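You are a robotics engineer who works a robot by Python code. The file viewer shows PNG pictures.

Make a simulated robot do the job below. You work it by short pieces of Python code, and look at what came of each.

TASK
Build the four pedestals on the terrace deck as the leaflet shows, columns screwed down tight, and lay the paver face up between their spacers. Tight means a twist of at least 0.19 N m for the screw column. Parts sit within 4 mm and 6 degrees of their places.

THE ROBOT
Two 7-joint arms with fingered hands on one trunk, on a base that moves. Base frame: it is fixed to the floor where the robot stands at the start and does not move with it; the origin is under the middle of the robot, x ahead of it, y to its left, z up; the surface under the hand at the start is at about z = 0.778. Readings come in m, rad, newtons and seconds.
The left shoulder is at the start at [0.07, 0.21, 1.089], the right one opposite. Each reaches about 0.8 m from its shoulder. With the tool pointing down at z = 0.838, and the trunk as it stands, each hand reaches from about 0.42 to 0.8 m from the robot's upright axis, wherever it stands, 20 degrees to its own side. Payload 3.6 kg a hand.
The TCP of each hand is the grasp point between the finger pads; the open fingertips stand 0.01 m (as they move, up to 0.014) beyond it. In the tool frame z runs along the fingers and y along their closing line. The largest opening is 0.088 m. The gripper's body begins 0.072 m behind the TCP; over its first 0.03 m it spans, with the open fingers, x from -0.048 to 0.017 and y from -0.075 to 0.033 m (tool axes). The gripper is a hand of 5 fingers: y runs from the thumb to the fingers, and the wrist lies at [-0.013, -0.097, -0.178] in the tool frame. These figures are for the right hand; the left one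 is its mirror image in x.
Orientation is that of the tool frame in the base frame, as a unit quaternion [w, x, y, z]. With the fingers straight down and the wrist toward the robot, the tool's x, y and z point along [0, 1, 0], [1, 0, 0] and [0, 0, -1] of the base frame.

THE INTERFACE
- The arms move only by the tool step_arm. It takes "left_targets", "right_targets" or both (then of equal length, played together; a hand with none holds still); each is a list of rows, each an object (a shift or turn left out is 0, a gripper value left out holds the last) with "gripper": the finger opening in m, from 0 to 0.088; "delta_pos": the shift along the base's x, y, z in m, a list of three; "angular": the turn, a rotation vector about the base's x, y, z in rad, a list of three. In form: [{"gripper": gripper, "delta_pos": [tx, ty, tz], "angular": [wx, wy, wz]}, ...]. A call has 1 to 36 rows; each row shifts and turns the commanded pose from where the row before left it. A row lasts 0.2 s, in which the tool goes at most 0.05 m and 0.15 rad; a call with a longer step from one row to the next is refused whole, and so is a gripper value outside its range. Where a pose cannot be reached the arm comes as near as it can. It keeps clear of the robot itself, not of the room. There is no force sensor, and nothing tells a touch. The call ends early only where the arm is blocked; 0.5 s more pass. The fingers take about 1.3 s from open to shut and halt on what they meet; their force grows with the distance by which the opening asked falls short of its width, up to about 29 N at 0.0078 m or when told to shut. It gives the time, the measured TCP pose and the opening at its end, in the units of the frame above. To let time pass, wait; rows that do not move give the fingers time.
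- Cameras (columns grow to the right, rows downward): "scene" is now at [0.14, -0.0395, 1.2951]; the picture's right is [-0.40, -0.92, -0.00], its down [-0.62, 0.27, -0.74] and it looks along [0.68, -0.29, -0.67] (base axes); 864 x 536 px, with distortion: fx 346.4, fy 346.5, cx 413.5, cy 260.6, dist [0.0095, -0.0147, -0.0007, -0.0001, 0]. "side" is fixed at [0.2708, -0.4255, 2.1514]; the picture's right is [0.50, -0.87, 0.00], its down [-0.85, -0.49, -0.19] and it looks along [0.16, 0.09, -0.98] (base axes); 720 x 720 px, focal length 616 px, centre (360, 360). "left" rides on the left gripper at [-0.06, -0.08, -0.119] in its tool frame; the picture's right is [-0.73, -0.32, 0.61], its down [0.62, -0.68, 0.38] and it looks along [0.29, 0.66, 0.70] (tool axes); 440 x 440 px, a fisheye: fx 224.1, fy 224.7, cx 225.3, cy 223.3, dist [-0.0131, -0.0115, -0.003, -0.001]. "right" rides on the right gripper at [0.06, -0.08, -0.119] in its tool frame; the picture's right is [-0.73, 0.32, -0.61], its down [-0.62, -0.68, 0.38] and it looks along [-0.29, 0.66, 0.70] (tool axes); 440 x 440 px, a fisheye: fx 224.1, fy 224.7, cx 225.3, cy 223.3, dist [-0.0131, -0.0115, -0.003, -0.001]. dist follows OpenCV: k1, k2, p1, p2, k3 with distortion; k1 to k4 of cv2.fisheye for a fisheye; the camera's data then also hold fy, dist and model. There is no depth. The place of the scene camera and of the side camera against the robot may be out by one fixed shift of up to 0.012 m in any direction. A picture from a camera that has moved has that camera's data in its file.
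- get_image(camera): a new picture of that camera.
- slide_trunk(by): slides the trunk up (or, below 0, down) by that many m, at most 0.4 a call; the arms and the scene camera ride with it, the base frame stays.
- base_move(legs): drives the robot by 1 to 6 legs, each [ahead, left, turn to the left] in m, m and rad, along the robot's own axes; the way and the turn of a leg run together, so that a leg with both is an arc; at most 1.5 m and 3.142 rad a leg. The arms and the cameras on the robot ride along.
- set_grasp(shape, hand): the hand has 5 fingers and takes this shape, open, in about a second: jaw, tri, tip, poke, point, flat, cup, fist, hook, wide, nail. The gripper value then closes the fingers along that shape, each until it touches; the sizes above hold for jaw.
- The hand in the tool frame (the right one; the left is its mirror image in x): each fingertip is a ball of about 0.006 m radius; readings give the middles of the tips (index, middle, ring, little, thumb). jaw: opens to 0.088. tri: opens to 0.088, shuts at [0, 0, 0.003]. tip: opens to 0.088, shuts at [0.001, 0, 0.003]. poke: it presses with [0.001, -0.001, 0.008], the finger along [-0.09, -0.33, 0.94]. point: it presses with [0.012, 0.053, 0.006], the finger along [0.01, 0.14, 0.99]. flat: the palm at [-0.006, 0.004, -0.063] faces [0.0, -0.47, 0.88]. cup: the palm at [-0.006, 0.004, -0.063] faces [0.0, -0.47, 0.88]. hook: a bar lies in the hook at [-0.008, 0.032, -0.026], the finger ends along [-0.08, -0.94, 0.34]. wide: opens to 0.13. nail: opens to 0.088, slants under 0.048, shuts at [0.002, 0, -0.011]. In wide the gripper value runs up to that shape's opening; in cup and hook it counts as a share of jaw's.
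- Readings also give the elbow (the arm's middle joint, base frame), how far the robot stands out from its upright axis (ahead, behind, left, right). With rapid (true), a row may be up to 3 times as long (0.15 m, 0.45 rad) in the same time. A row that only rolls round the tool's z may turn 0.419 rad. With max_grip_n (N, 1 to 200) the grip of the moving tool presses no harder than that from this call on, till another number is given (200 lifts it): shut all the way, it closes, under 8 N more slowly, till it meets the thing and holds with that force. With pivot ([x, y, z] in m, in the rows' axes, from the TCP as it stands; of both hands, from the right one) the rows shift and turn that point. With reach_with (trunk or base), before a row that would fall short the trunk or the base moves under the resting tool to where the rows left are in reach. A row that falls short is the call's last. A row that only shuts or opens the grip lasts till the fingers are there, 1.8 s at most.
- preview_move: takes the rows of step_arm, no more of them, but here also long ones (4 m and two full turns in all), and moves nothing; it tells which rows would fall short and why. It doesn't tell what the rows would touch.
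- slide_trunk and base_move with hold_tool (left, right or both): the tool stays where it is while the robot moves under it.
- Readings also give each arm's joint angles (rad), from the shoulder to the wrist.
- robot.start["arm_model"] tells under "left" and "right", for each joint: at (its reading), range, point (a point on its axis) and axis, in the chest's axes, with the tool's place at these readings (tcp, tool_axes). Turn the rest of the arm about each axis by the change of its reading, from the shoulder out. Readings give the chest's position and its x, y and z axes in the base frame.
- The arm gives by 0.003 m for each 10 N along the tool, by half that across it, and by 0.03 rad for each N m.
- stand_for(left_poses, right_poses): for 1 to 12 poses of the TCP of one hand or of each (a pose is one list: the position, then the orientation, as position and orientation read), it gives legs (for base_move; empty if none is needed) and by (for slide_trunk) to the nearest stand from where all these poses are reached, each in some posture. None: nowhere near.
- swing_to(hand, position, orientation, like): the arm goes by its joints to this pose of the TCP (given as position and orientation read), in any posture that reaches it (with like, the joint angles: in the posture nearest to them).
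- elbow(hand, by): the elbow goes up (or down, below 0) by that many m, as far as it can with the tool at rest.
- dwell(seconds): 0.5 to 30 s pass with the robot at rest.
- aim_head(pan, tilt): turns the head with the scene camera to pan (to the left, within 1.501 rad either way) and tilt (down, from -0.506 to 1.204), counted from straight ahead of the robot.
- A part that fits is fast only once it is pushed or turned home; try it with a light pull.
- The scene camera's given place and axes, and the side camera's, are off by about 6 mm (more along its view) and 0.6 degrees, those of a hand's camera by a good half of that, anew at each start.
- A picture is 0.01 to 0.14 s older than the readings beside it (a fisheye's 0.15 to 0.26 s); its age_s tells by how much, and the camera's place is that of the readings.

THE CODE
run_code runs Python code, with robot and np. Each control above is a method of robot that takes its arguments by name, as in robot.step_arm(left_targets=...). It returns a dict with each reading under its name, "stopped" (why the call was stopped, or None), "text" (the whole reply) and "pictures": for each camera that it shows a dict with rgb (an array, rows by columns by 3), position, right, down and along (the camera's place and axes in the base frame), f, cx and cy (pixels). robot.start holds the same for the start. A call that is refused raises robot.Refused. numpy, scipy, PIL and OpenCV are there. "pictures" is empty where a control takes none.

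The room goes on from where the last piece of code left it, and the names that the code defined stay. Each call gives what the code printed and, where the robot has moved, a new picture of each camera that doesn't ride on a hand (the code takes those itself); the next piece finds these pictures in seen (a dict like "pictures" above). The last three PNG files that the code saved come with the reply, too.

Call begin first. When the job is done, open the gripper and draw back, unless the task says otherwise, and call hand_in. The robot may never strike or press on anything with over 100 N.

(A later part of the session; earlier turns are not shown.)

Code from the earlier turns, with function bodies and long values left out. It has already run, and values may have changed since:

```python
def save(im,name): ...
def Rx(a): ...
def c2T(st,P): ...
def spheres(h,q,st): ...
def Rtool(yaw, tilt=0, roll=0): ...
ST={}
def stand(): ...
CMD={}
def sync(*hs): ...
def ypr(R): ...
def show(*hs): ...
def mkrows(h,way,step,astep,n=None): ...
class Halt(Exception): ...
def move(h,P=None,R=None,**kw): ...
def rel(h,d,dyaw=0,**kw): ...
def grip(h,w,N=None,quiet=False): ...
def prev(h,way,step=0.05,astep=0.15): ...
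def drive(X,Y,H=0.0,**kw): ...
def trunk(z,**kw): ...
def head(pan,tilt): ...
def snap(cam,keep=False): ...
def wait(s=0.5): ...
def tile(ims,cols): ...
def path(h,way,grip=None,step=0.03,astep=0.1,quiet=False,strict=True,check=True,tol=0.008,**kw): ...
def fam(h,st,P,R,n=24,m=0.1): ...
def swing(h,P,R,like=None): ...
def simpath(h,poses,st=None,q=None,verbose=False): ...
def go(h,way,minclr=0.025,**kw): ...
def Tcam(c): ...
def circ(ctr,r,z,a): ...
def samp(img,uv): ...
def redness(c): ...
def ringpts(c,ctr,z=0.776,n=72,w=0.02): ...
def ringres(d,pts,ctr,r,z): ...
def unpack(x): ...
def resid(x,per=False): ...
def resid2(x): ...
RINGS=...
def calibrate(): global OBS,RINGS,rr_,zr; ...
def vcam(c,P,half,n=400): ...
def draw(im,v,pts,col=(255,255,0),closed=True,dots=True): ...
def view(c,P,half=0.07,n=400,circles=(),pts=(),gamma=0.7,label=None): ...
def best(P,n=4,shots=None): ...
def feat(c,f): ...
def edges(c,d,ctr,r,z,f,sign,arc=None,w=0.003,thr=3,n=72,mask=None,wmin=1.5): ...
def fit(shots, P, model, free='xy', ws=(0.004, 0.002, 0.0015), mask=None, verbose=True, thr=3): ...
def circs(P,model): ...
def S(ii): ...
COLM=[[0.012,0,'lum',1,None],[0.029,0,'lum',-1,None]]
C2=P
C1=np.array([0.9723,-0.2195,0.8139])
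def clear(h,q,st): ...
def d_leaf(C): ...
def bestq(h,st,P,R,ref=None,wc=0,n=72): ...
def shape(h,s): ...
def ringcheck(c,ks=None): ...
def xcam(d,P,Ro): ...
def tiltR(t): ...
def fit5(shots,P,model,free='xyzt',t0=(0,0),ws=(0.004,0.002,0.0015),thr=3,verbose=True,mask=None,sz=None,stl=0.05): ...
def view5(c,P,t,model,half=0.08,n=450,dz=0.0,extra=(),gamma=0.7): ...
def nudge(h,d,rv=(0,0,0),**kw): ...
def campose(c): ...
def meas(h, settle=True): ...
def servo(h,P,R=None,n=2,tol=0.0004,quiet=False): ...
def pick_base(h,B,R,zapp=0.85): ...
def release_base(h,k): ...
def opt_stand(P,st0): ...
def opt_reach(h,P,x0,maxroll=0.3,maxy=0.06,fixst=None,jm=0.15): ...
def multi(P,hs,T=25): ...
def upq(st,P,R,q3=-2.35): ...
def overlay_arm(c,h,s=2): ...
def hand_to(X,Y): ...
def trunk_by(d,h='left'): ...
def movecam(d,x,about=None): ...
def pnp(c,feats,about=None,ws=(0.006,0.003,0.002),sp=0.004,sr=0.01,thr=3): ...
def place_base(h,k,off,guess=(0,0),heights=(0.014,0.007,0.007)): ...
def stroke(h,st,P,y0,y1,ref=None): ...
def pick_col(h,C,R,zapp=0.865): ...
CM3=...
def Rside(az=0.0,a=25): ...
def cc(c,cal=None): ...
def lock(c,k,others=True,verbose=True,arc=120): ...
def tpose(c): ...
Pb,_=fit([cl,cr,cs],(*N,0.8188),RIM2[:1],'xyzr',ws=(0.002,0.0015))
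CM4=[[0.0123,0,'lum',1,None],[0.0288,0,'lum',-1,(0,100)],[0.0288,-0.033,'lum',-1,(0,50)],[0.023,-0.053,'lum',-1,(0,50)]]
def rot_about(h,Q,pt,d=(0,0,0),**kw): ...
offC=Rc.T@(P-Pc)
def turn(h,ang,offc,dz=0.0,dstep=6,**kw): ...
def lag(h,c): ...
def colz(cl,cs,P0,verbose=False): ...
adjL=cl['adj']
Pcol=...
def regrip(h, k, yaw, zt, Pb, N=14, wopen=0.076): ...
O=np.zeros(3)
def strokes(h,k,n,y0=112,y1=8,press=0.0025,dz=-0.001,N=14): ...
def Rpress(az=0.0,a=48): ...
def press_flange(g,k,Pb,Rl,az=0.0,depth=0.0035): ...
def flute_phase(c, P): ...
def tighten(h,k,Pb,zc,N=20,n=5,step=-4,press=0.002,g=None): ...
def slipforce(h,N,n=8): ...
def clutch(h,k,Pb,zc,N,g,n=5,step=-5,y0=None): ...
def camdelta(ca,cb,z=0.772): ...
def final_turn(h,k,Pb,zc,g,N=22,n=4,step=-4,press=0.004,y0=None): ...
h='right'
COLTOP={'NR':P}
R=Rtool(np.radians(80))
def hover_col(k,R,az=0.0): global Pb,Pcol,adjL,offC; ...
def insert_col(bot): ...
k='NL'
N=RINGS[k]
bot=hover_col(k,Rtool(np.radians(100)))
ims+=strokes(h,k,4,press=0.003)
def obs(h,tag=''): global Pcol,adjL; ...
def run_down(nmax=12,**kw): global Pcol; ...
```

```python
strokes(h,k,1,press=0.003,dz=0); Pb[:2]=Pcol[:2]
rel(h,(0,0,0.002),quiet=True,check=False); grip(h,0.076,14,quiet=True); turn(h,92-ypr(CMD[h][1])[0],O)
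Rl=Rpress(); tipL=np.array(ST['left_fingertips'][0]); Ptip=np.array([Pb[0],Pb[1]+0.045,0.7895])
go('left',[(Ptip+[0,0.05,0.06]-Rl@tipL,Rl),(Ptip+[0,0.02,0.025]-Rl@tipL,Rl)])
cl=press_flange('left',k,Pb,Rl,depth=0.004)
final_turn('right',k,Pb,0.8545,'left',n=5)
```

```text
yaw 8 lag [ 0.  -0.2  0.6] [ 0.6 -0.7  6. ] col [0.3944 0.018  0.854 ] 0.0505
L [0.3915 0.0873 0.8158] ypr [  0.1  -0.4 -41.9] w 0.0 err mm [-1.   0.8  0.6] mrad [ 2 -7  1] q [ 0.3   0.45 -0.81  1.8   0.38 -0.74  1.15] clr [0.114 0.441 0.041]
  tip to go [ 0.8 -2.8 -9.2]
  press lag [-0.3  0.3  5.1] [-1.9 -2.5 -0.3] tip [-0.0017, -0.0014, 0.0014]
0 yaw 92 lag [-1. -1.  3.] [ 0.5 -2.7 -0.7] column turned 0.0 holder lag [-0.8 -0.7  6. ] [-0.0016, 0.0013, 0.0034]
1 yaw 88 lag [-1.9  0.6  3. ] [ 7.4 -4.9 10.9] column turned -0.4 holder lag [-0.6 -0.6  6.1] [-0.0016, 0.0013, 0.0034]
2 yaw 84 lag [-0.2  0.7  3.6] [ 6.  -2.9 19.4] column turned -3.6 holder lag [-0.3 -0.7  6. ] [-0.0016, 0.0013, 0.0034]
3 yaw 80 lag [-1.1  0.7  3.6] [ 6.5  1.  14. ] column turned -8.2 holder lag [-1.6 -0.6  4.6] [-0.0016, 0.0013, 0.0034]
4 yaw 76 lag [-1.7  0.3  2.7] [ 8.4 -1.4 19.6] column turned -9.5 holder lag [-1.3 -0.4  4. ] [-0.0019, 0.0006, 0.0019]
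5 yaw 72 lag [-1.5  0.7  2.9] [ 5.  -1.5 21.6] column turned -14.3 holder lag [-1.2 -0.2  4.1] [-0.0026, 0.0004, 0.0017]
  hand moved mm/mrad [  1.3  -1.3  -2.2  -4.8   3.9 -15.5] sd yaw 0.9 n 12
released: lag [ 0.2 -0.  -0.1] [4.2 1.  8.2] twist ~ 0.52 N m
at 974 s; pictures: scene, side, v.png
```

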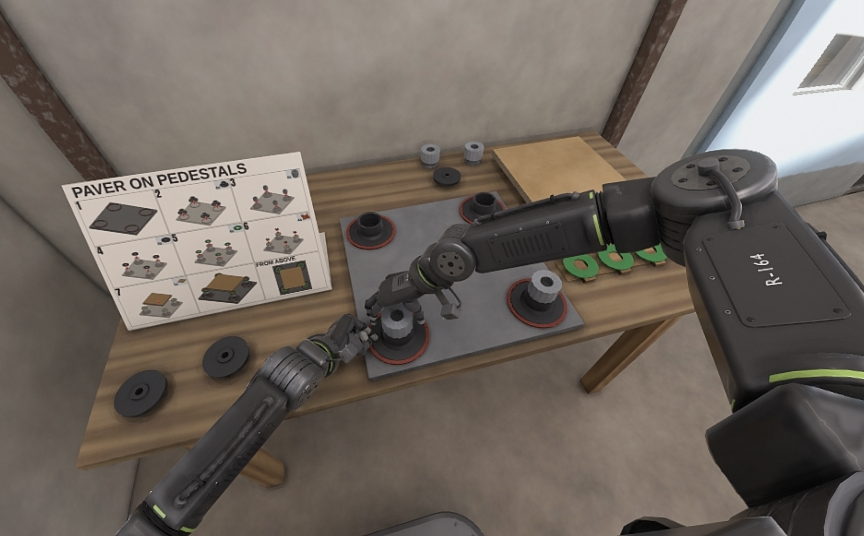

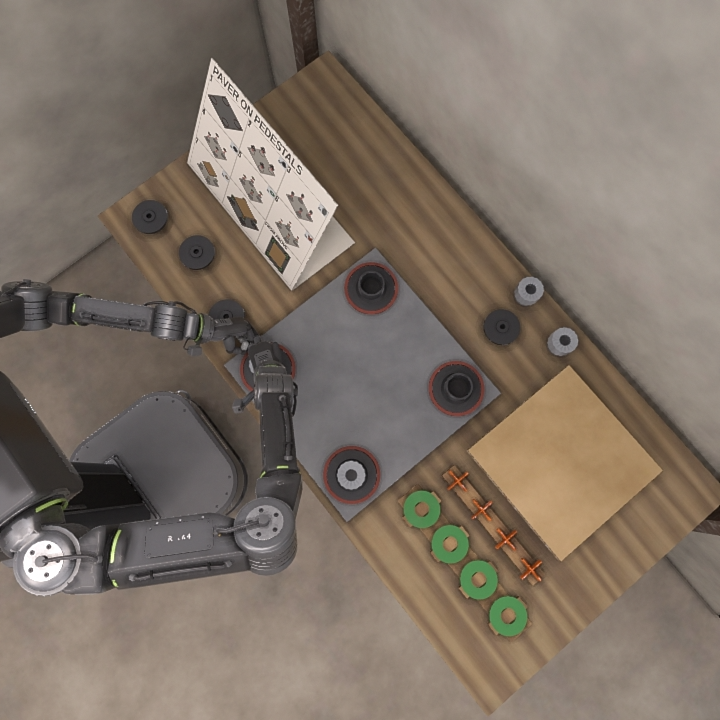

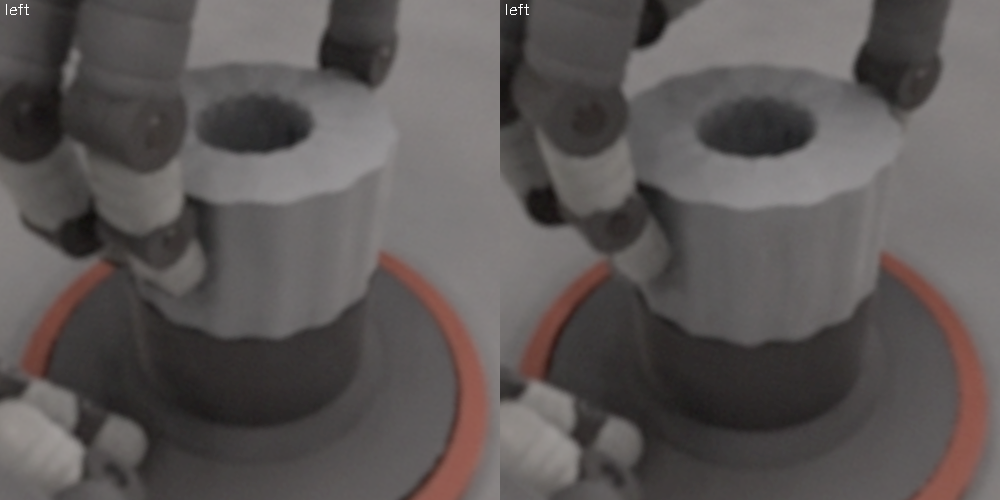

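```python
PTOP={'FL':0.82,'FR':0.82,'NL':0.855,'NR':0.855}
def clear(h,q,st):
    L=spheres(h,q,st); C=L[:,:3]; r=L[:,3]
    dl=(d_leaf(C)-r).min(); dw=min((1.04-C[:,0]-r).min(),(0.93-C[:,1]-r).min())
    dt=(np.where(C[:,0]>0.3-r,C[:,2]-0.778-r,1))[:-2].min()
    for kk,v in RINGS.items():
        dw=min(dw,(np.hypot(np.maximum(np.linalg.norm(C[:14,:2]-v,axis=1)-0.045,0),np.maximum(C[:14,2]-PTOP[kk],0))-r[:14]).min())
    return np.array([dl,dw,dt])
rel('left',(0,0.004,0.012),step=0.004,quiet=True); go('left',[((N[0],N[1]+0.14,0.9),Rpress()),((0.36,0.3,1.02),Rtool(-0.4,0,-0.3))])
rel(h,(0,0,0.06),step=0.015); c=lock(meas(h),k); cs=lock(snap('scene'),k)
P,t=fit5([c,cs],(*Pb[:2],0.8545),CM4[:3]); COLTOP['NL']=P
st=stand(); go('left',[(c2T(st,[0.42,0.3,0.0]),Rtool(-0.4))]); go(h,[((0.4,-0.02,0.98),Rtool(1.0)),(c2T(st,[0.52,-0.25,-0.18]),Rtool(0.3))])
drive(-0.05,-0.08,0); drive(0.27,-0.08,0); trunk(1.16); show(); head(-0.3,0.8)
for C in (C1,C2):
    q=bestq(h,stand(),(C[0],C[1],0.8),Rtool(0.15)); print(np.round(q,2),clear(h,q,stand()))
```

```text
L [0.3589 0.3018 1.018 ] ypr [-22.9  -0.2 -17.2] w 0.0 err mm [-1.1  1.8 -2. ] mrad [-2 -3 -1] q [ 0.66  1.2  -0.6   2.2   1.34 -1.12  0.54] clr [0.238 0.275 0.261]
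R [0.3936 0.0187 0.8987] ypr [72.3  0.3  0. ] w 0.0764 err mm [-0.   0.4 -0.8] mrad [ 1 -1  9] q [ 1.64  0.71 -2.07  1.8   1.74 -0.49 -0.34] clr [0.186 0.135 0.149]
  lock right [ 0.9  0.4  0.4  0.1 -2.1  1.7] [44, 24, 30, 8]
  lock scene [ 0.2 -0.1  0.2 -0.1 -0.1  0.1] [48, 24, 36, 36]
  P [0.3921 0.018  0.8549] tilt deg [ 0.3 -0.1] n 249 inl 224 med 0.16
L [0.3342 0.3987 1.2028] ypr [-23.    0.3  -0.1] w 0.0 err mm [-0.1  1.6  0.1] mrad [ 0  6 -2] q [ 1.8   1.44 -1.23  2.14  1.69 -1.42  0.35] clr [0.357 0.254 0.453]
R [ 0.4305 -0.1564  1.0224] ypr [16.9  0.1  0.2] w 0.0762 err mm [ 0.2 -2.8 -0.3] mrad [ 4  3 -5] q [ 1.94  1.14 -2.09  2.    1.22 -0.81  0.71] clr [0.331 0.262 0.271]
stand [-0.0493 -0.0782 -0.0025  1.2229] odo [-0.0737, -0.0563, -0.372]
stand [ 0.2741 -0.0788  0.0027  1.2221] odo [0.2285, -0.1724, -0.363]
stand [ 0.2742 -0.0776  0.0027  1.162 ]
L [0.6921 0.2239 1.1409] ypr [-22.5   0.3  -0. ] w 0.0 err mm [0. 0. 0.] mrad [0 0 0] q [ 1.82  1.45 -1.26  2.14  1.69 -1.41  0.35] clr [0.12  0.278 0.326]
R [ 0.7958 -0.3298  0.9601] ypr [17.6  0.1  0.1] w 0.0762 err mm [0. 0. 0.] mrad [0 0 0] q [ 1.94  1.14 -2.09  2.    1.22 -0.81  0.71] clr [0.404 0.175 0.211]
[ 1.15  0.35 -1.35  0.87  0.91 -0.78  0.53] [ 0.3119 -0.0019  0.0492]
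[ 1.07  0.64 -1.23  0.98  1.07 -0.74  0.24] [0.4322 0.0187 0.0493]
at 992 s; pictures: scene, side
```

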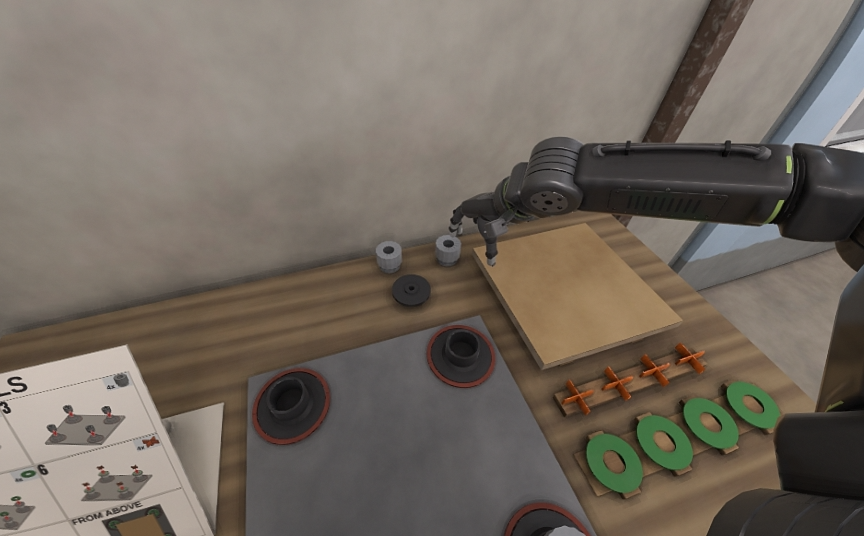

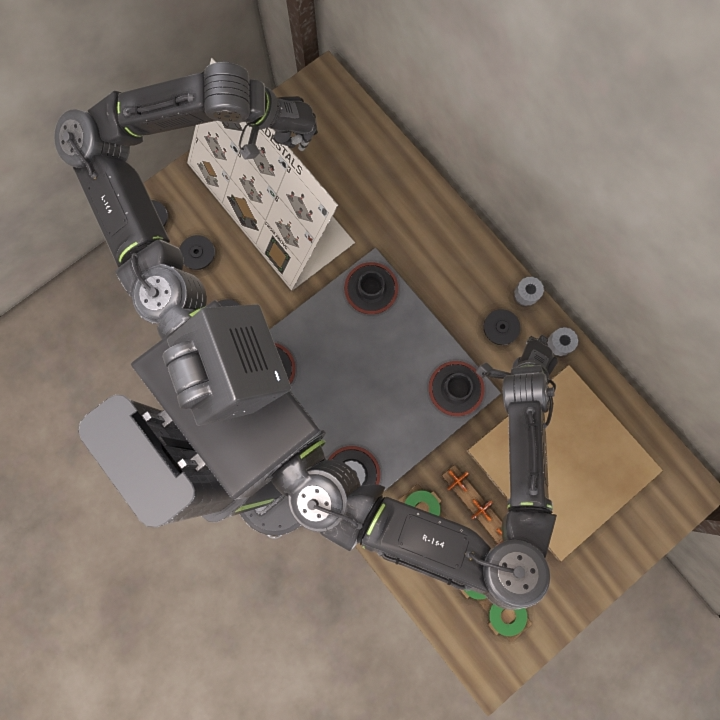

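```python
def pick_col(h,C,R,zapp=0.865,minclr=0.025):
    go(h,[((C[0]-0.012,C[1],zapp),R)],quiet=True,minclr=minclr); c=meas(h)
    P,_=fit([c],C,COLM,'xy',ws=(0.005,0.002,0.0015)); print('  seen - map',np.round((P-C)*1000,1))
    go(h,[((P[0],P[1],0.835),R)],step=0.012,quiet=True,minclr=minclr); c=meas(h); P,_=fit([c],P,COLM[:1],'xy',ws=(0.003,0.0015)); 
    go(h,[((P[0],P[1],0.801),R)],step=0.012,minclr=minclr); c0=meas(h); P,_=fit([c0],P,COLM[:1],'xy',ws=(0.002,0.0015)); e=P-campose(c0)[0]; print('  column - tcp',np.round(e*1000,1))
    if np.hypot(*e[:2])>0.001: rel(h,(e[0],e[1],0),quiet=True); wait()
    grip(h,0.0,14); wait(); c1=snap(h); print(ST[h+'_fingertips'])
    rel(h,(0,0,0.016),step=0.008,quiet=True); rel(h,(-0.01,0,0.05),step=0.015); c=meas(h); Pc,Rc=campose(c)
    G0=Pc+Rc@np.array([0,0,-0.013])
    save(tile([view5(c0,P,(0,0),CM3,n=500,half=0.06,dz=-0.02),view5(c1,P,(0,0),CM3,n=500,half=0.06,dz=-0.02),view5(c,G0,(0,0),CM3,n=500,half=0.06,dz=-0.02)],3),'v.png'); return c
R=Rtool(0.15); go(h,[((0.89,C2[1],0.9),R)]); c=pick_col(h,C2,R,minclr=0.0)
```

```text
R [ 0.8895 -0.3569  0.9004] ypr [8.4 0.3 0.1] w 0.0762 err mm [-0.5 -0.4  0.4] mrad [ 0  4 -4] q [ 1.72  0.91 -2.06  1.55  1.24 -0.66  0.73] clr [0.418 0.082 0.15 ]
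  P [ 0.952  -0.3568  0.8139] n 141 inl 110 med px 0.42 
  seen - map [ 0.2 -0.4  0. ]
  P [ 0.9509 -0.356   0.8139] n 72 inl 50 med px 0.37 
R [ 0.9515 -0.3553  0.8   ] ypr [ 8.4 -0.  -0.2] w 0.0762 err mm [ 0.5  0.7 -1. ] mrad [-3 -1 -3] q [ 1.44  0.62 -2.03  1.    1.48 -0.44  0.44] clr [0.43  0.019 0.051]
  P [ 0.9521 -0.3558  0.8139] n 49 inl 39 med px 0.3 
  column - tcp [ 0.2 -0.8 13.8]
R [ 0.9516 -0.3553  0.7998] ypr [ 8.4 -0.2 -0.1] w 0.0503 err mm [ 0.  -0.  -0.5] mrad [2 0 2] q [ 1.44  0.62 -2.03  1.    1.47 -0.44  0.44] clr [0.43  0.019 0.051]
[[0.0074, 0.0312, 0.0032], [-0.0068, 0.0316, 0.003], [-0.0206, -0.0064, -0.0517], [-0.0306, -0.0066, -0.0571], [-0.0002, -0.0333, 0.0032]]
R [ 0.9422 -0.3551  0.8673] ypr [ 8.9  0.2 -0. ] w 0.0504 err mm [0.6 0.2 1. ] mrad [ 3  6 10] q [ 1.62  0.72 -2.06  1.21  1.45 -0.55  0.51] clr [0.43  0.03  0.116]
at 1004 s; pictures: scene, side, v.png
```

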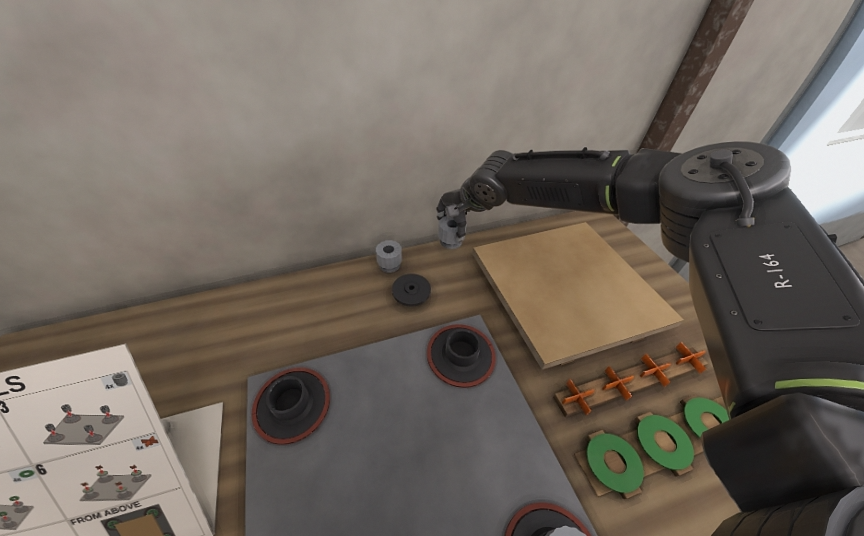

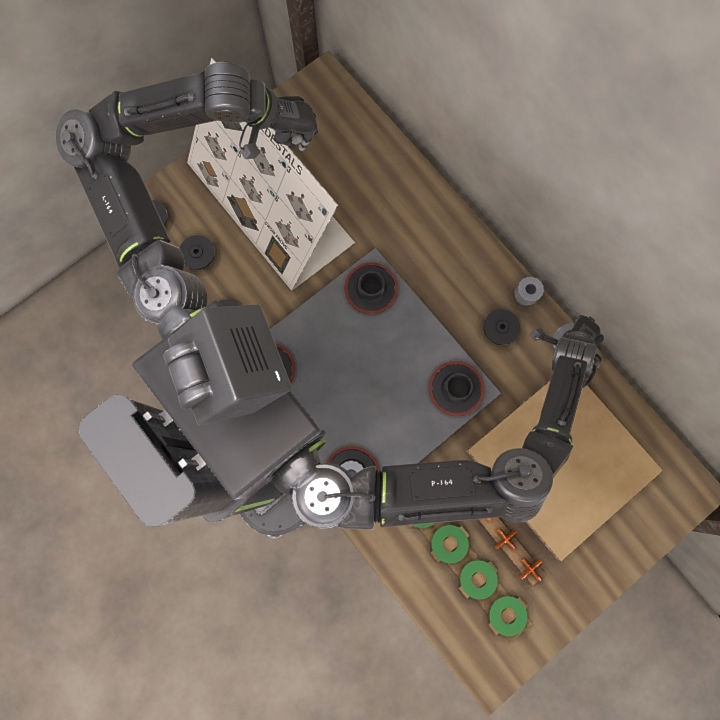

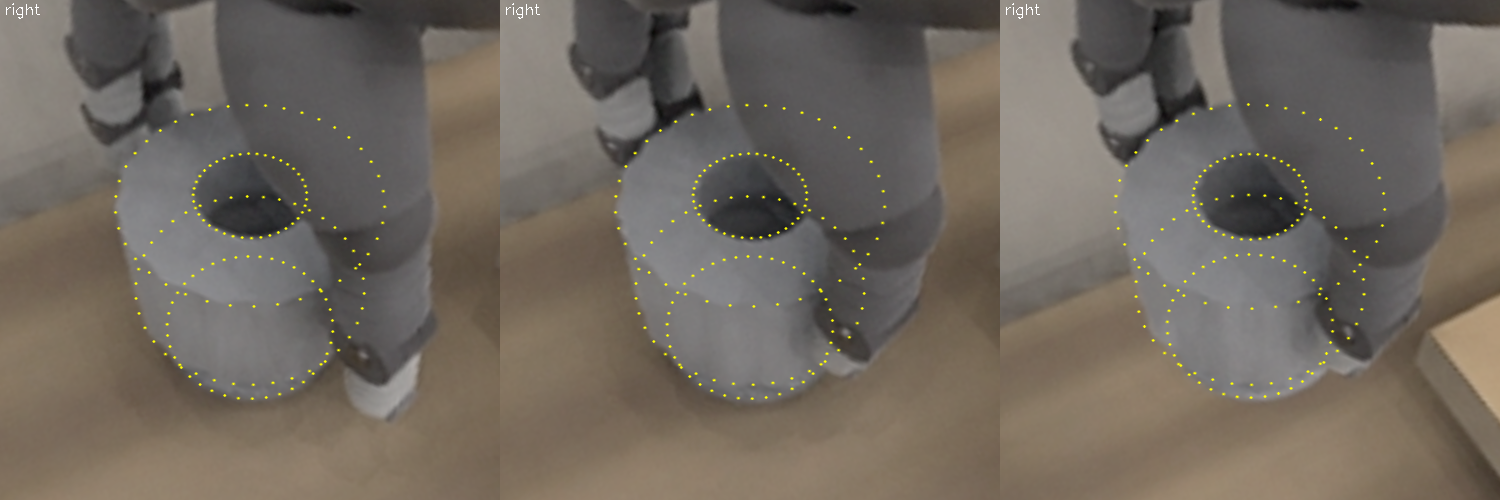

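```python
go(h,[((0.85,-0.33,0.93),Rtool(0.5)),((0.76,-0.22,0.95),Rtool(1.3))]); trunk(1.2); drive(0.215,-0.2,0); show(); head(-0.25,0.85)
k='FR'; N=RINGS[k]
way=[((0.66,-0.02,1.08),Rtool(-0.4,0,-0.2)),((N[0]-0.01,N[1]+0.17,0.95),Rtool(-0.2,0,-0.7)),((N[0],N[1]+0.13,0.88),Rside(0)),((N[0],N[1]+0.12,0.85),Rside(0))]
print(simpath('left',mkrows('left',way,0.03,0.1)[1])); go('left',way)
bot=hover_col(k,Rtool(np.radians(85)))
```

```text
R [ 0.7616 -0.2189  0.9497] ypr [74.3 -0.6 -0. ] w 0.0502 err mm [ 1.6  1.1 -0.3] mrad [10 -3 -4] q [ 1.72  0.96 -1.87  1.86  1.94 -0.79 -0.57] clr [0.297 0.219 0.2  ]
stand [ 0.2755 -0.0789  0.0027  1.198 ]
stand [ 0.2131 -0.1999  0.0046  1.1984] odo [0.1215, -0.258, -0.364]
L [0.6293 0.1034 1.1798] ypr [-22.4   0.1   0. ] w 0.0 err mm [0. 0. 0.] mrad [0 0 0] q [ 1.81  1.44 -1.25  2.14  1.69 -1.42  0.35] clr [0.162 0.295 0.363]
R [ 0.6994 -0.3374  0.9883] ypr [74.5 -0.5  0. ] w 0.0502 err mm [0. 0. 0.] mrad [0 0 0] q [ 1.74  0.95 -1.89  1.86  1.96 -0.78 -0.57] clr [0.409 0.266 0.238]
(array([0.0633, 0.0408, 0.0499]), np.float64(0.06948097704714296), array([ 0.5855,  0.7802, -1.2238,  1.7466,  0.29  , -0.1041,  1.8631]))
L [ 0.7004 -0.1632  0.8513] ypr [  0.1  -0.1 -65.1] w 0.0 err mm [1.9 2.6 1.3] mrad [-2 -2  2] q [ 0.55  0.78 -1.16  1.74  0.58 -0.11  1.54] clr [0.062 0.04  0.051]
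  lock left [-0.2  0.3 -1.   0.6  0.2  0. ] [48, 24]
  lock right [ 0.9  0.6 -0.1  3.   0.9  1.1] [48, 24, 19, 36, 13]
  lock scene [-0.1 -0.1 -0.1  0.   0.  -0.1] [48, 24, 10, 8, 14]
  P [ 0.6977 -0.2867  0.8195] n 112 inl 98 med px 0.21 
  P [ 0.6999 -0.2875  0.8967] tilt deg [-0.1  3.1] n 309 inl 257 med 0.17
[-0.0014 -0.0006 -0.013 ]
  lock right [-0.2  0.7 -0.   4.3  0.9  0.7] [48, 24, 23, 36]
  lock left [-0.4  0.1 -0.9  0.3  0.3 -0. ] [48, 24]
  lock scene [-0.1 -0.1 -0.1  0.   0.  -0.1] [48, 24, 10, 8, 14]
  P [ 0.6974 -0.285   0.8782] tilt deg [ 0.6 -0.5] n 340 inl 296 med 0.17
bottom - bore [0.1 2.2 5.7]
at 1020 s; pictures: scene, side, v.png
```

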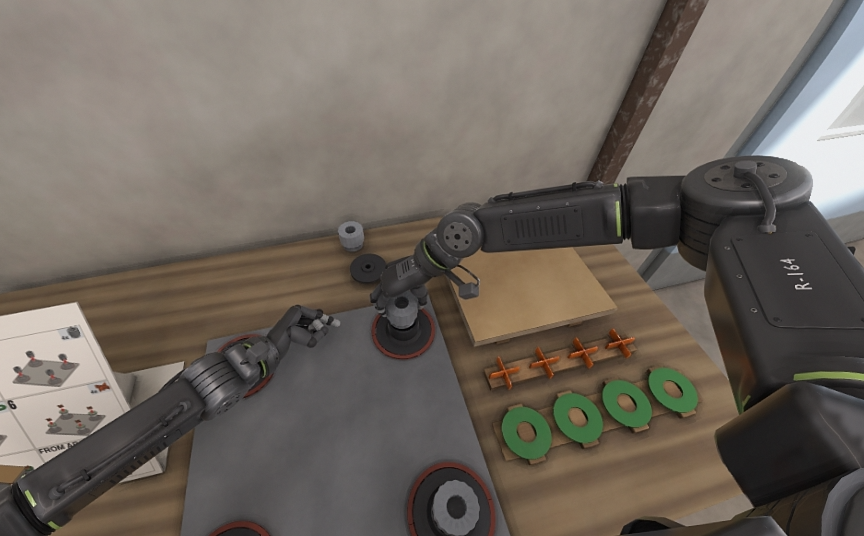

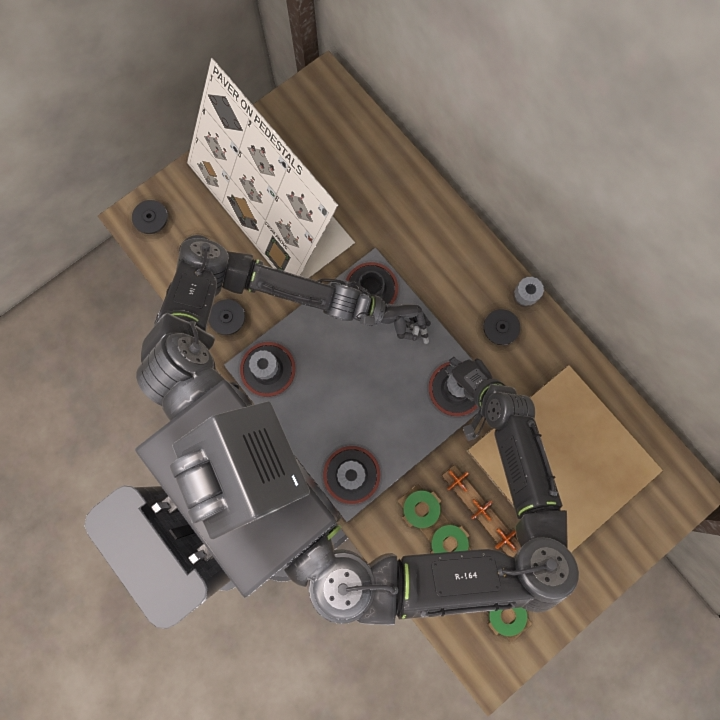

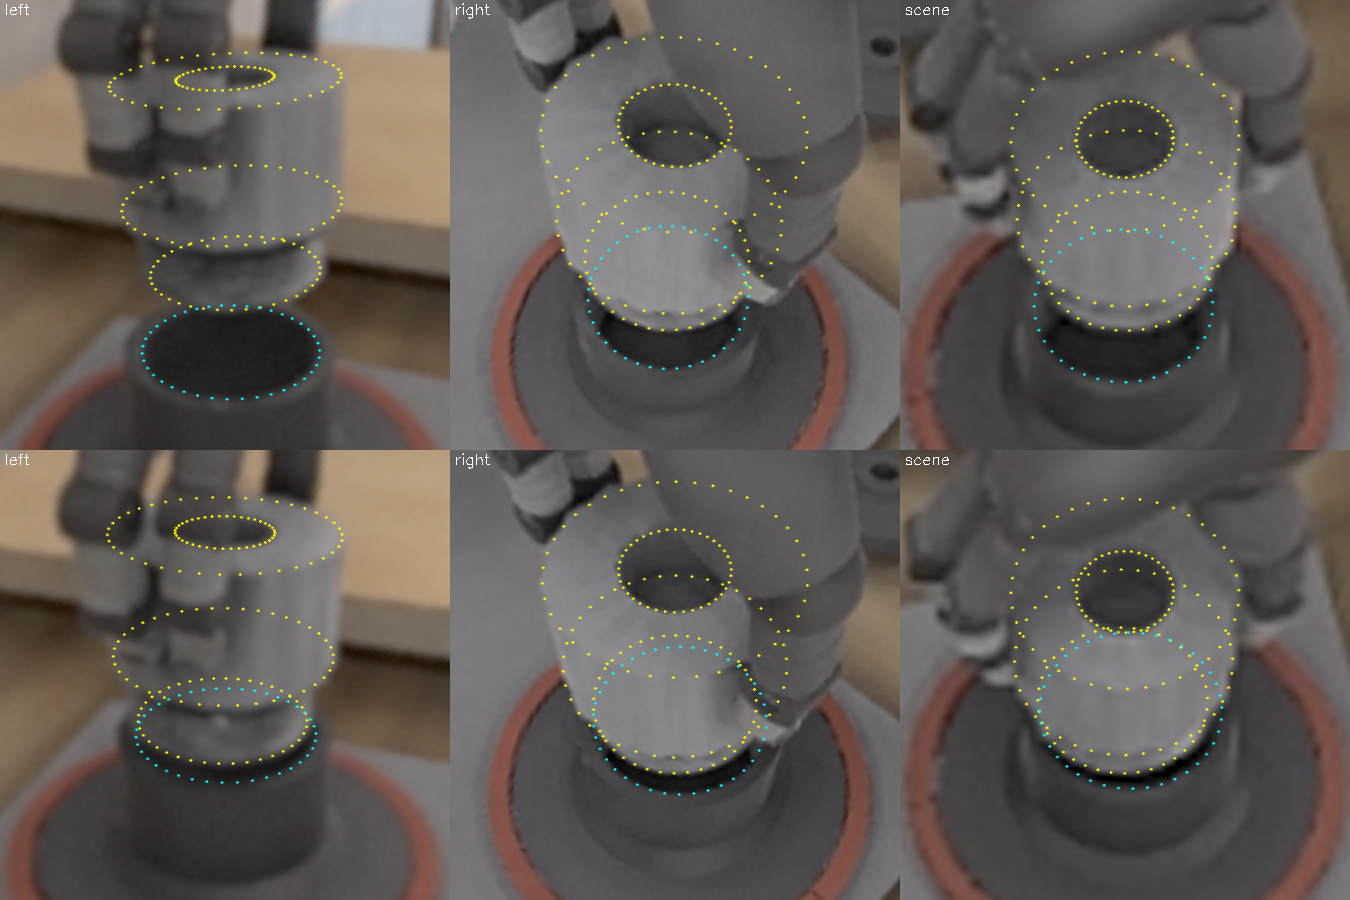

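```python
import inspect
print(k,h,N,Pb,bot,offC,Pcol)
ims=[insert_col(bot)]; turn(h,8-ypr(CMD[h][1])[0],offC,-0.001); ims.append(obs(h)); strokes(h,k,4,press=0.003)
```

```text
FR right [ 0.6985 -0.2857] [ 0.6977 -0.2867  0.8195] [ 0.6979 -0.2845  0.8252] [-0.0012 -0.0006 -0.013 ] [ 0.6977 -0.2867  0.87  ]
inserted yaw 85 lag [-0.3  0.4  1.7] [ 1.  -0.2  0.6] col [ 0.6986 -0.2868  0.8695] 0.0499
 yaw 8 lag [1.2 0.6 1.2] [-0.9  4.3  5.4] col [ 0.6975 -0.2844  0.8702] 0.0486
 yaw 8 lag [0.8 0.5 2.1] [ 0.3 -0.1  1.9] col [ 0.6979 -0.2861  0.8682] 0.0495
 yaw 8 lag [ 1.7 -0.1  1.2] [-1.7  1.3  3.9] col [ 0.6983 -0.2864  0.8668] 0.0496
 yaw 8 lag [ 2.4 -0.2  0.8] [ 4.7 -4.2 -1.2] col [ 0.6977 -0.286   0.8657] 0.0499
 yaw 8 lag [ 1.7 -0.6  3.7] [ 2.2 -3.7  2.5] col [ 0.6977 -0.2856  0.8648] 0.051
at 1082 s; pictures: scene, side
```

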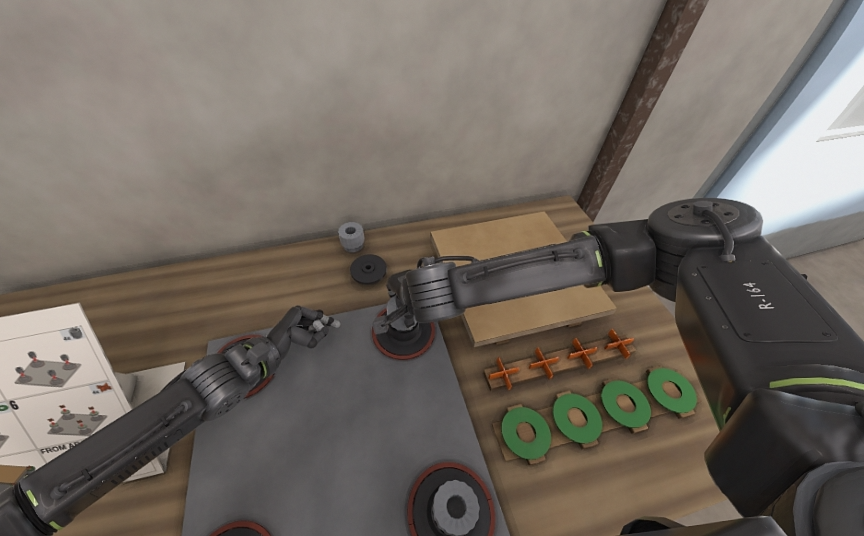

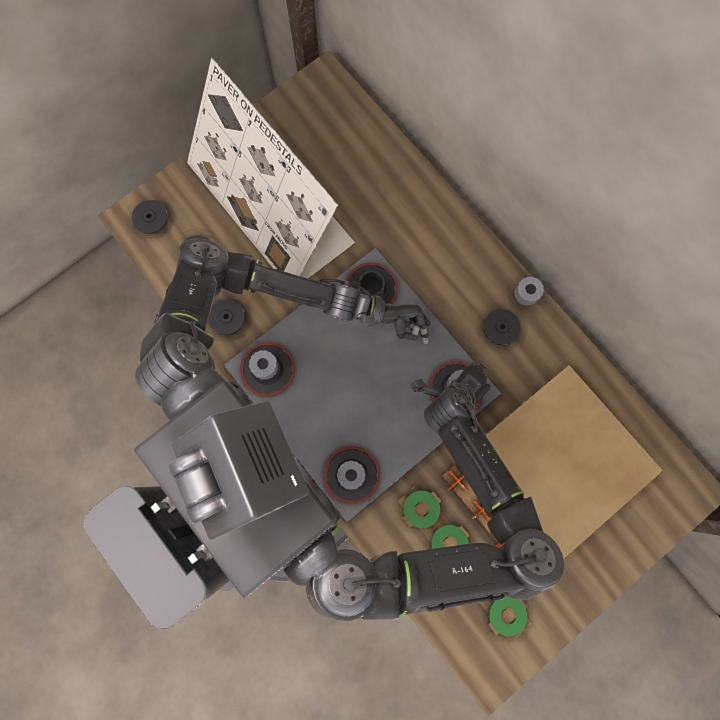

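```python
r=run_down()
print(Pcol)
```

```text
yaw 8 lag [1.6 0.1 1.1] [-3.  -1.8  1.3] col [ 0.6982 -0.2863  0.8634] 0.0504
 yaw 8 lag [2.4 1.  3.8] [ 2.4 -0.4 -3.6] col [ 0.6979 -0.2869  0.8629] 0.0506
 yaw 8 lag [0.4 0.8 1.9] [1.2 2.4 3.3] col [ 0.6976 -0.2863  0.8613] 0.0492
 yaw 8 lag [1.3 0.4 1.8] [-5.2  2.4 -1.3] col [ 0.698  -0.2861  0.8601] 0.0507
 yaw 8 lag [0.5 1.7 1.9] [ 3.  -5.1  2. ] col [ 0.6981 -0.286   0.8591] 0.0483
 yaw 8 lag [-0.2  1.5  1.3] [3.5 1.  2.4] col [ 0.6982 -0.2865  0.8576] 0.0494
 yaw 8 lag [-0.9  0.8  1.4] [ 3.4  3.1 -1.3] col [ 0.6979 -0.2861  0.8565] 0.0499
 yaw 8 lag [ 0.   0.7 -0.2] [-0.7 -0.4  2. ] col [ 0.6977 -0.2864  0.8555] 0.0485
 yaw 8 lag [ 0.9 -0.2  2.3] [4.6 2.4 5.9] col [ 0.6984 -0.2871  0.8539] 0.0499
[ 0.6984 -0.2871  0.8539]
at 1207 s; pictures: scene, side, v.png
```

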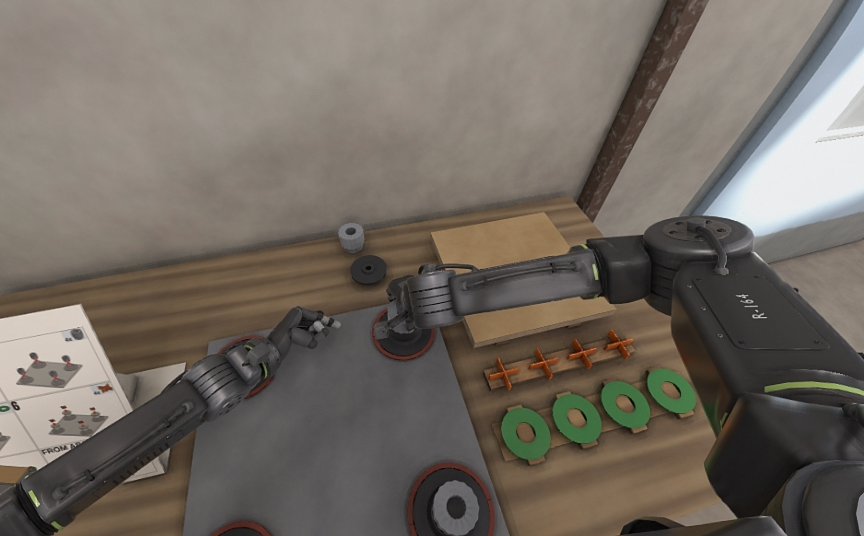

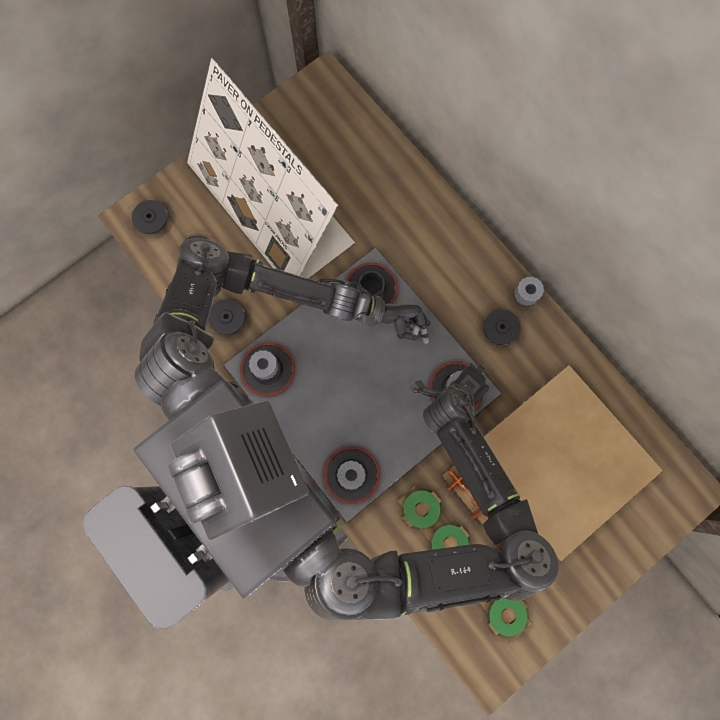

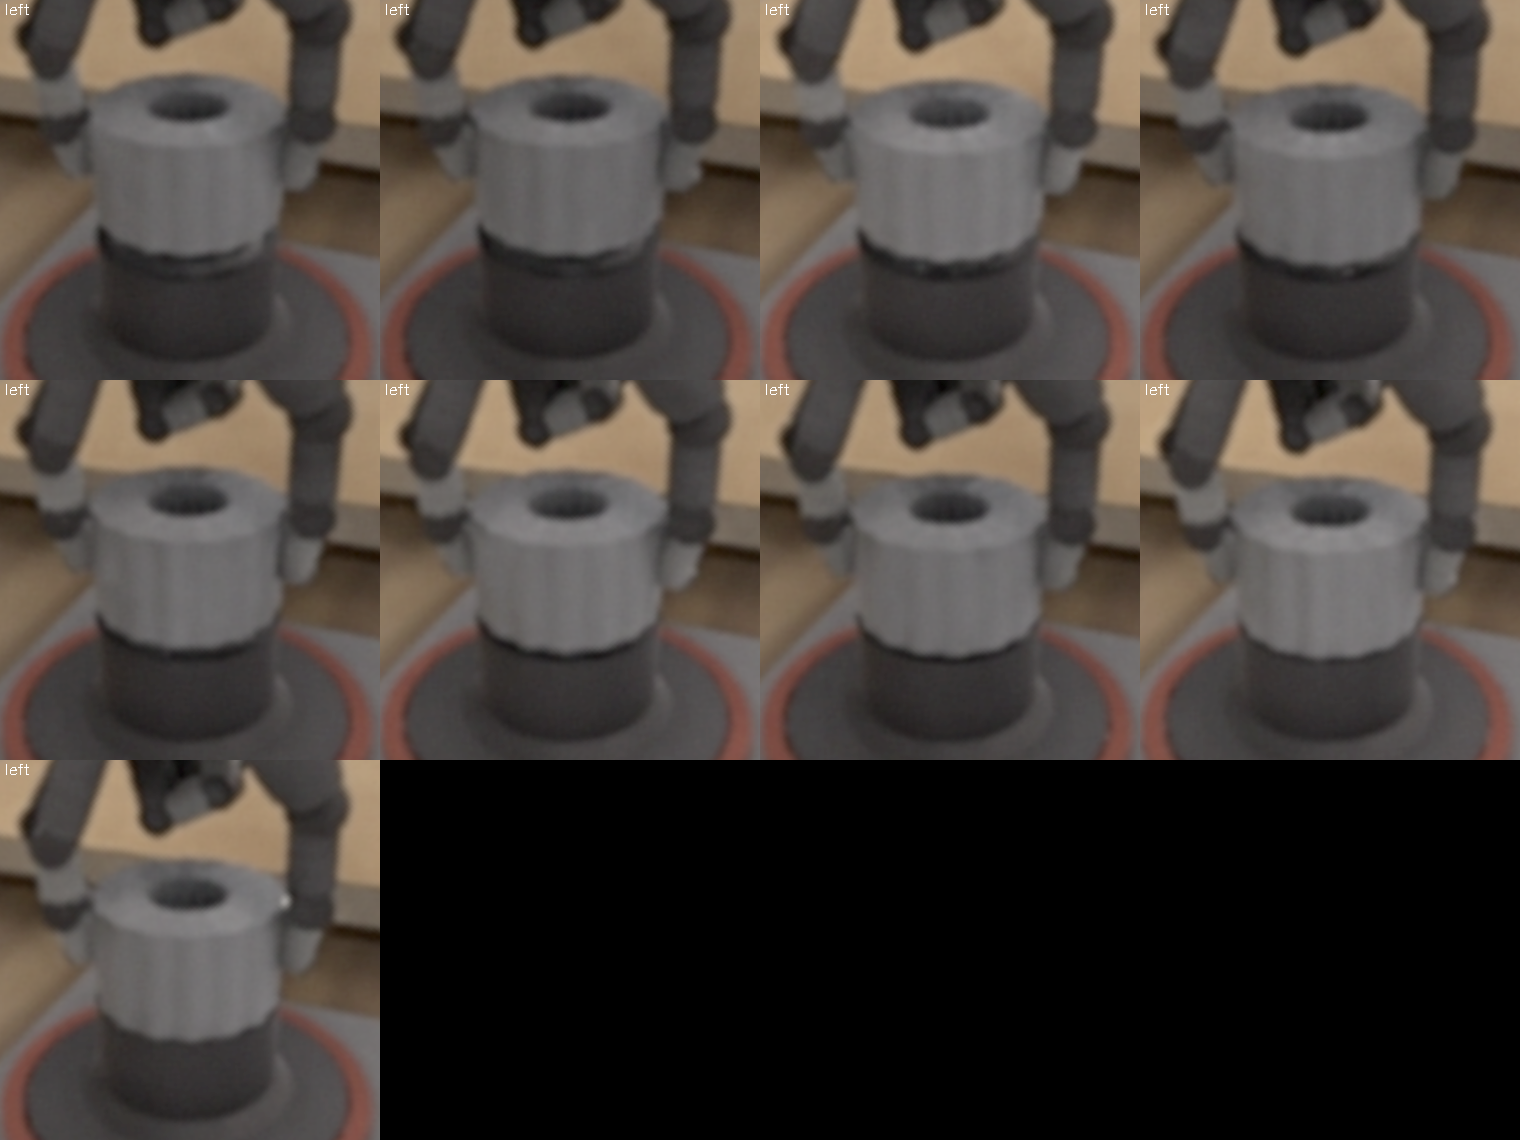

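```python
strokes(h,k,1,press=0.003,dz=0)
Pb[:2]=Pcol[:2]; rel(h,(0,0,0.002),quiet=True,check=False); grip(h,0.076,14); turn(h,92-ypr(CMD[h][1])[0],O)
Rl=Rpress(); tipL=ST['left_fingertips'][0]; Ptip=np.array([Pb[0],Pb[1]+0.045,0.7895])
go('left',[(Ptip+[0,.05,.06]-Rl@tipL,Rl),(Ptip+[0,.02,.025]-Rl@tipL,Rl)])
press_flange('left',k,Pb,Rl,depth=0.004)
print(Pb,Pcol)
```

```text
yaw 8 lag [0.3 1.2 1.7] [5.3 1.6 8.1] col [ 0.698  -0.2869  0.8546] 0.0495
R [ 0.6974 -0.2868  0.8409] ypr [ 8.1 -0.1 -0.1] w 0.0764 err mm [ 0.   0.  -0.7] mrad [1 3 1] q [ 1.21  0.7  -1.75  1.98  0.48 -1.16  1.45] clr [0.347 0.113 0.091]
L [ 0.6984 -0.2183  0.8149] ypr [ -0.2   0.3 -41.8] w 0.0 err mm [ 0.1 -0.3 -0.3] mrad [ 3  5 -4] q [ 0.58  0.55 -1.17  1.77  0.31 -0.67  1.52] clr [0.108 0.077 0.04 ]
  tip to go [ 0.8 -1.  -7.4]
  press lag [-0.2 -1.8  4.5] [-7.7 -3.  -0.3] tip [-0.0017, -0.0013, 0.0019]
[ 0.698  -0.2869  0.8195] [ 0.698  -0.2869  0.8546]
at 1233 s; pictures: scene, side
```

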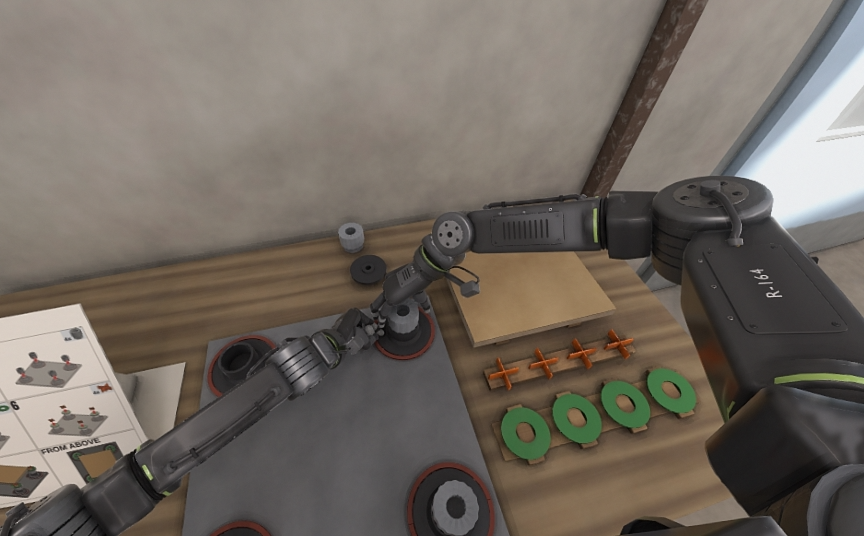

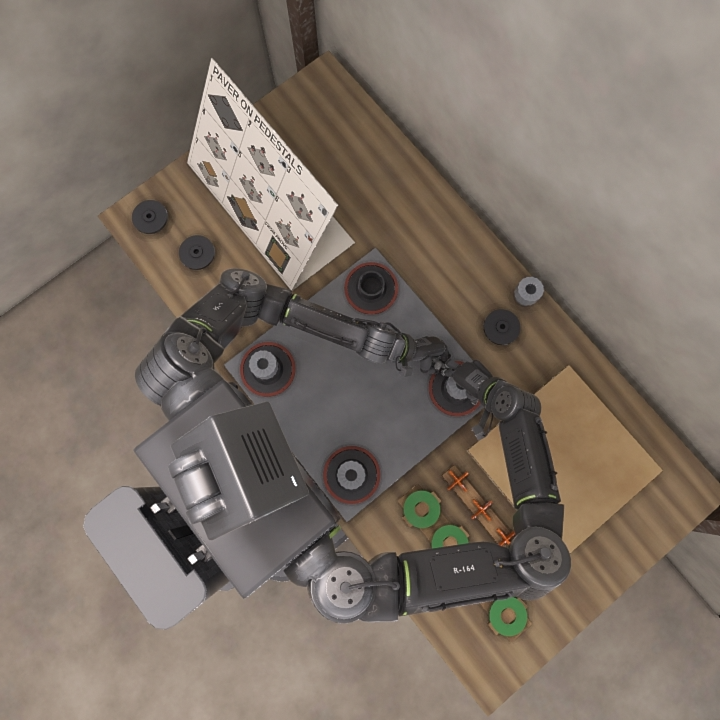

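```python
r=final_turn('right',k,Pb,0.8545,'left',n=5)
```

```text
0 yaw 92 lag [-0.9 -0.2  1.2] [ 0.5 -2.  -1.8] column turned 0.0 holder lag [-0.4 -0.5  4.9] [-0.0017, 0.0009, 0.0033]
1 yaw 88 lag [-2.3 -0.3  1.9] [ 2.7 -1.1  8.9] column turned -0.8 holder lag [-0.  -0.4  4.9] [-0.0017, 0.0021, 0.0031]
2 yaw 84 lag [-2.   0.2  2. ] [ 4.6 -1.1 12.2] column turned -4.7 holder lag [ 0.1 -0.5  4.8] [-0.0021, 0.0015, 0.0033]
3 yaw 80 lag [-0.9  0.2  1.4] [ 4.9 -2.2 11.1] column turned -8.2 holder lag [ 1.  -0.9  4.4] [-0.0022, 0.0005, 0.0018]
4 yaw 76 lag [-0.5  0.4  1.4] [ 4.4 -2.9  6.8] column turned -15.8 holder lag [-0.1 -1.3  1.6] [-0.0026, -0.0064, -0.0011]
5 yaw 72 lag [-1.8  1.2  1.2] [ 5.5 -3.5 12.2] column turned -17.0 holder lag [-0.4 -1.3  2.1] [-0.0031, -0.0063, -0.0011]
  hand moved mm/mrad [ 1.  -1.  -2.7  0.1  2.  -5.9] sd yaw 0.3 n 107
released: lag [ 0.1 -0.7  0.1] [ 6.1 -3.4  4.9] twist ~ 0.2 N m
at 1249 s; pictures: scene, side, v.png
```

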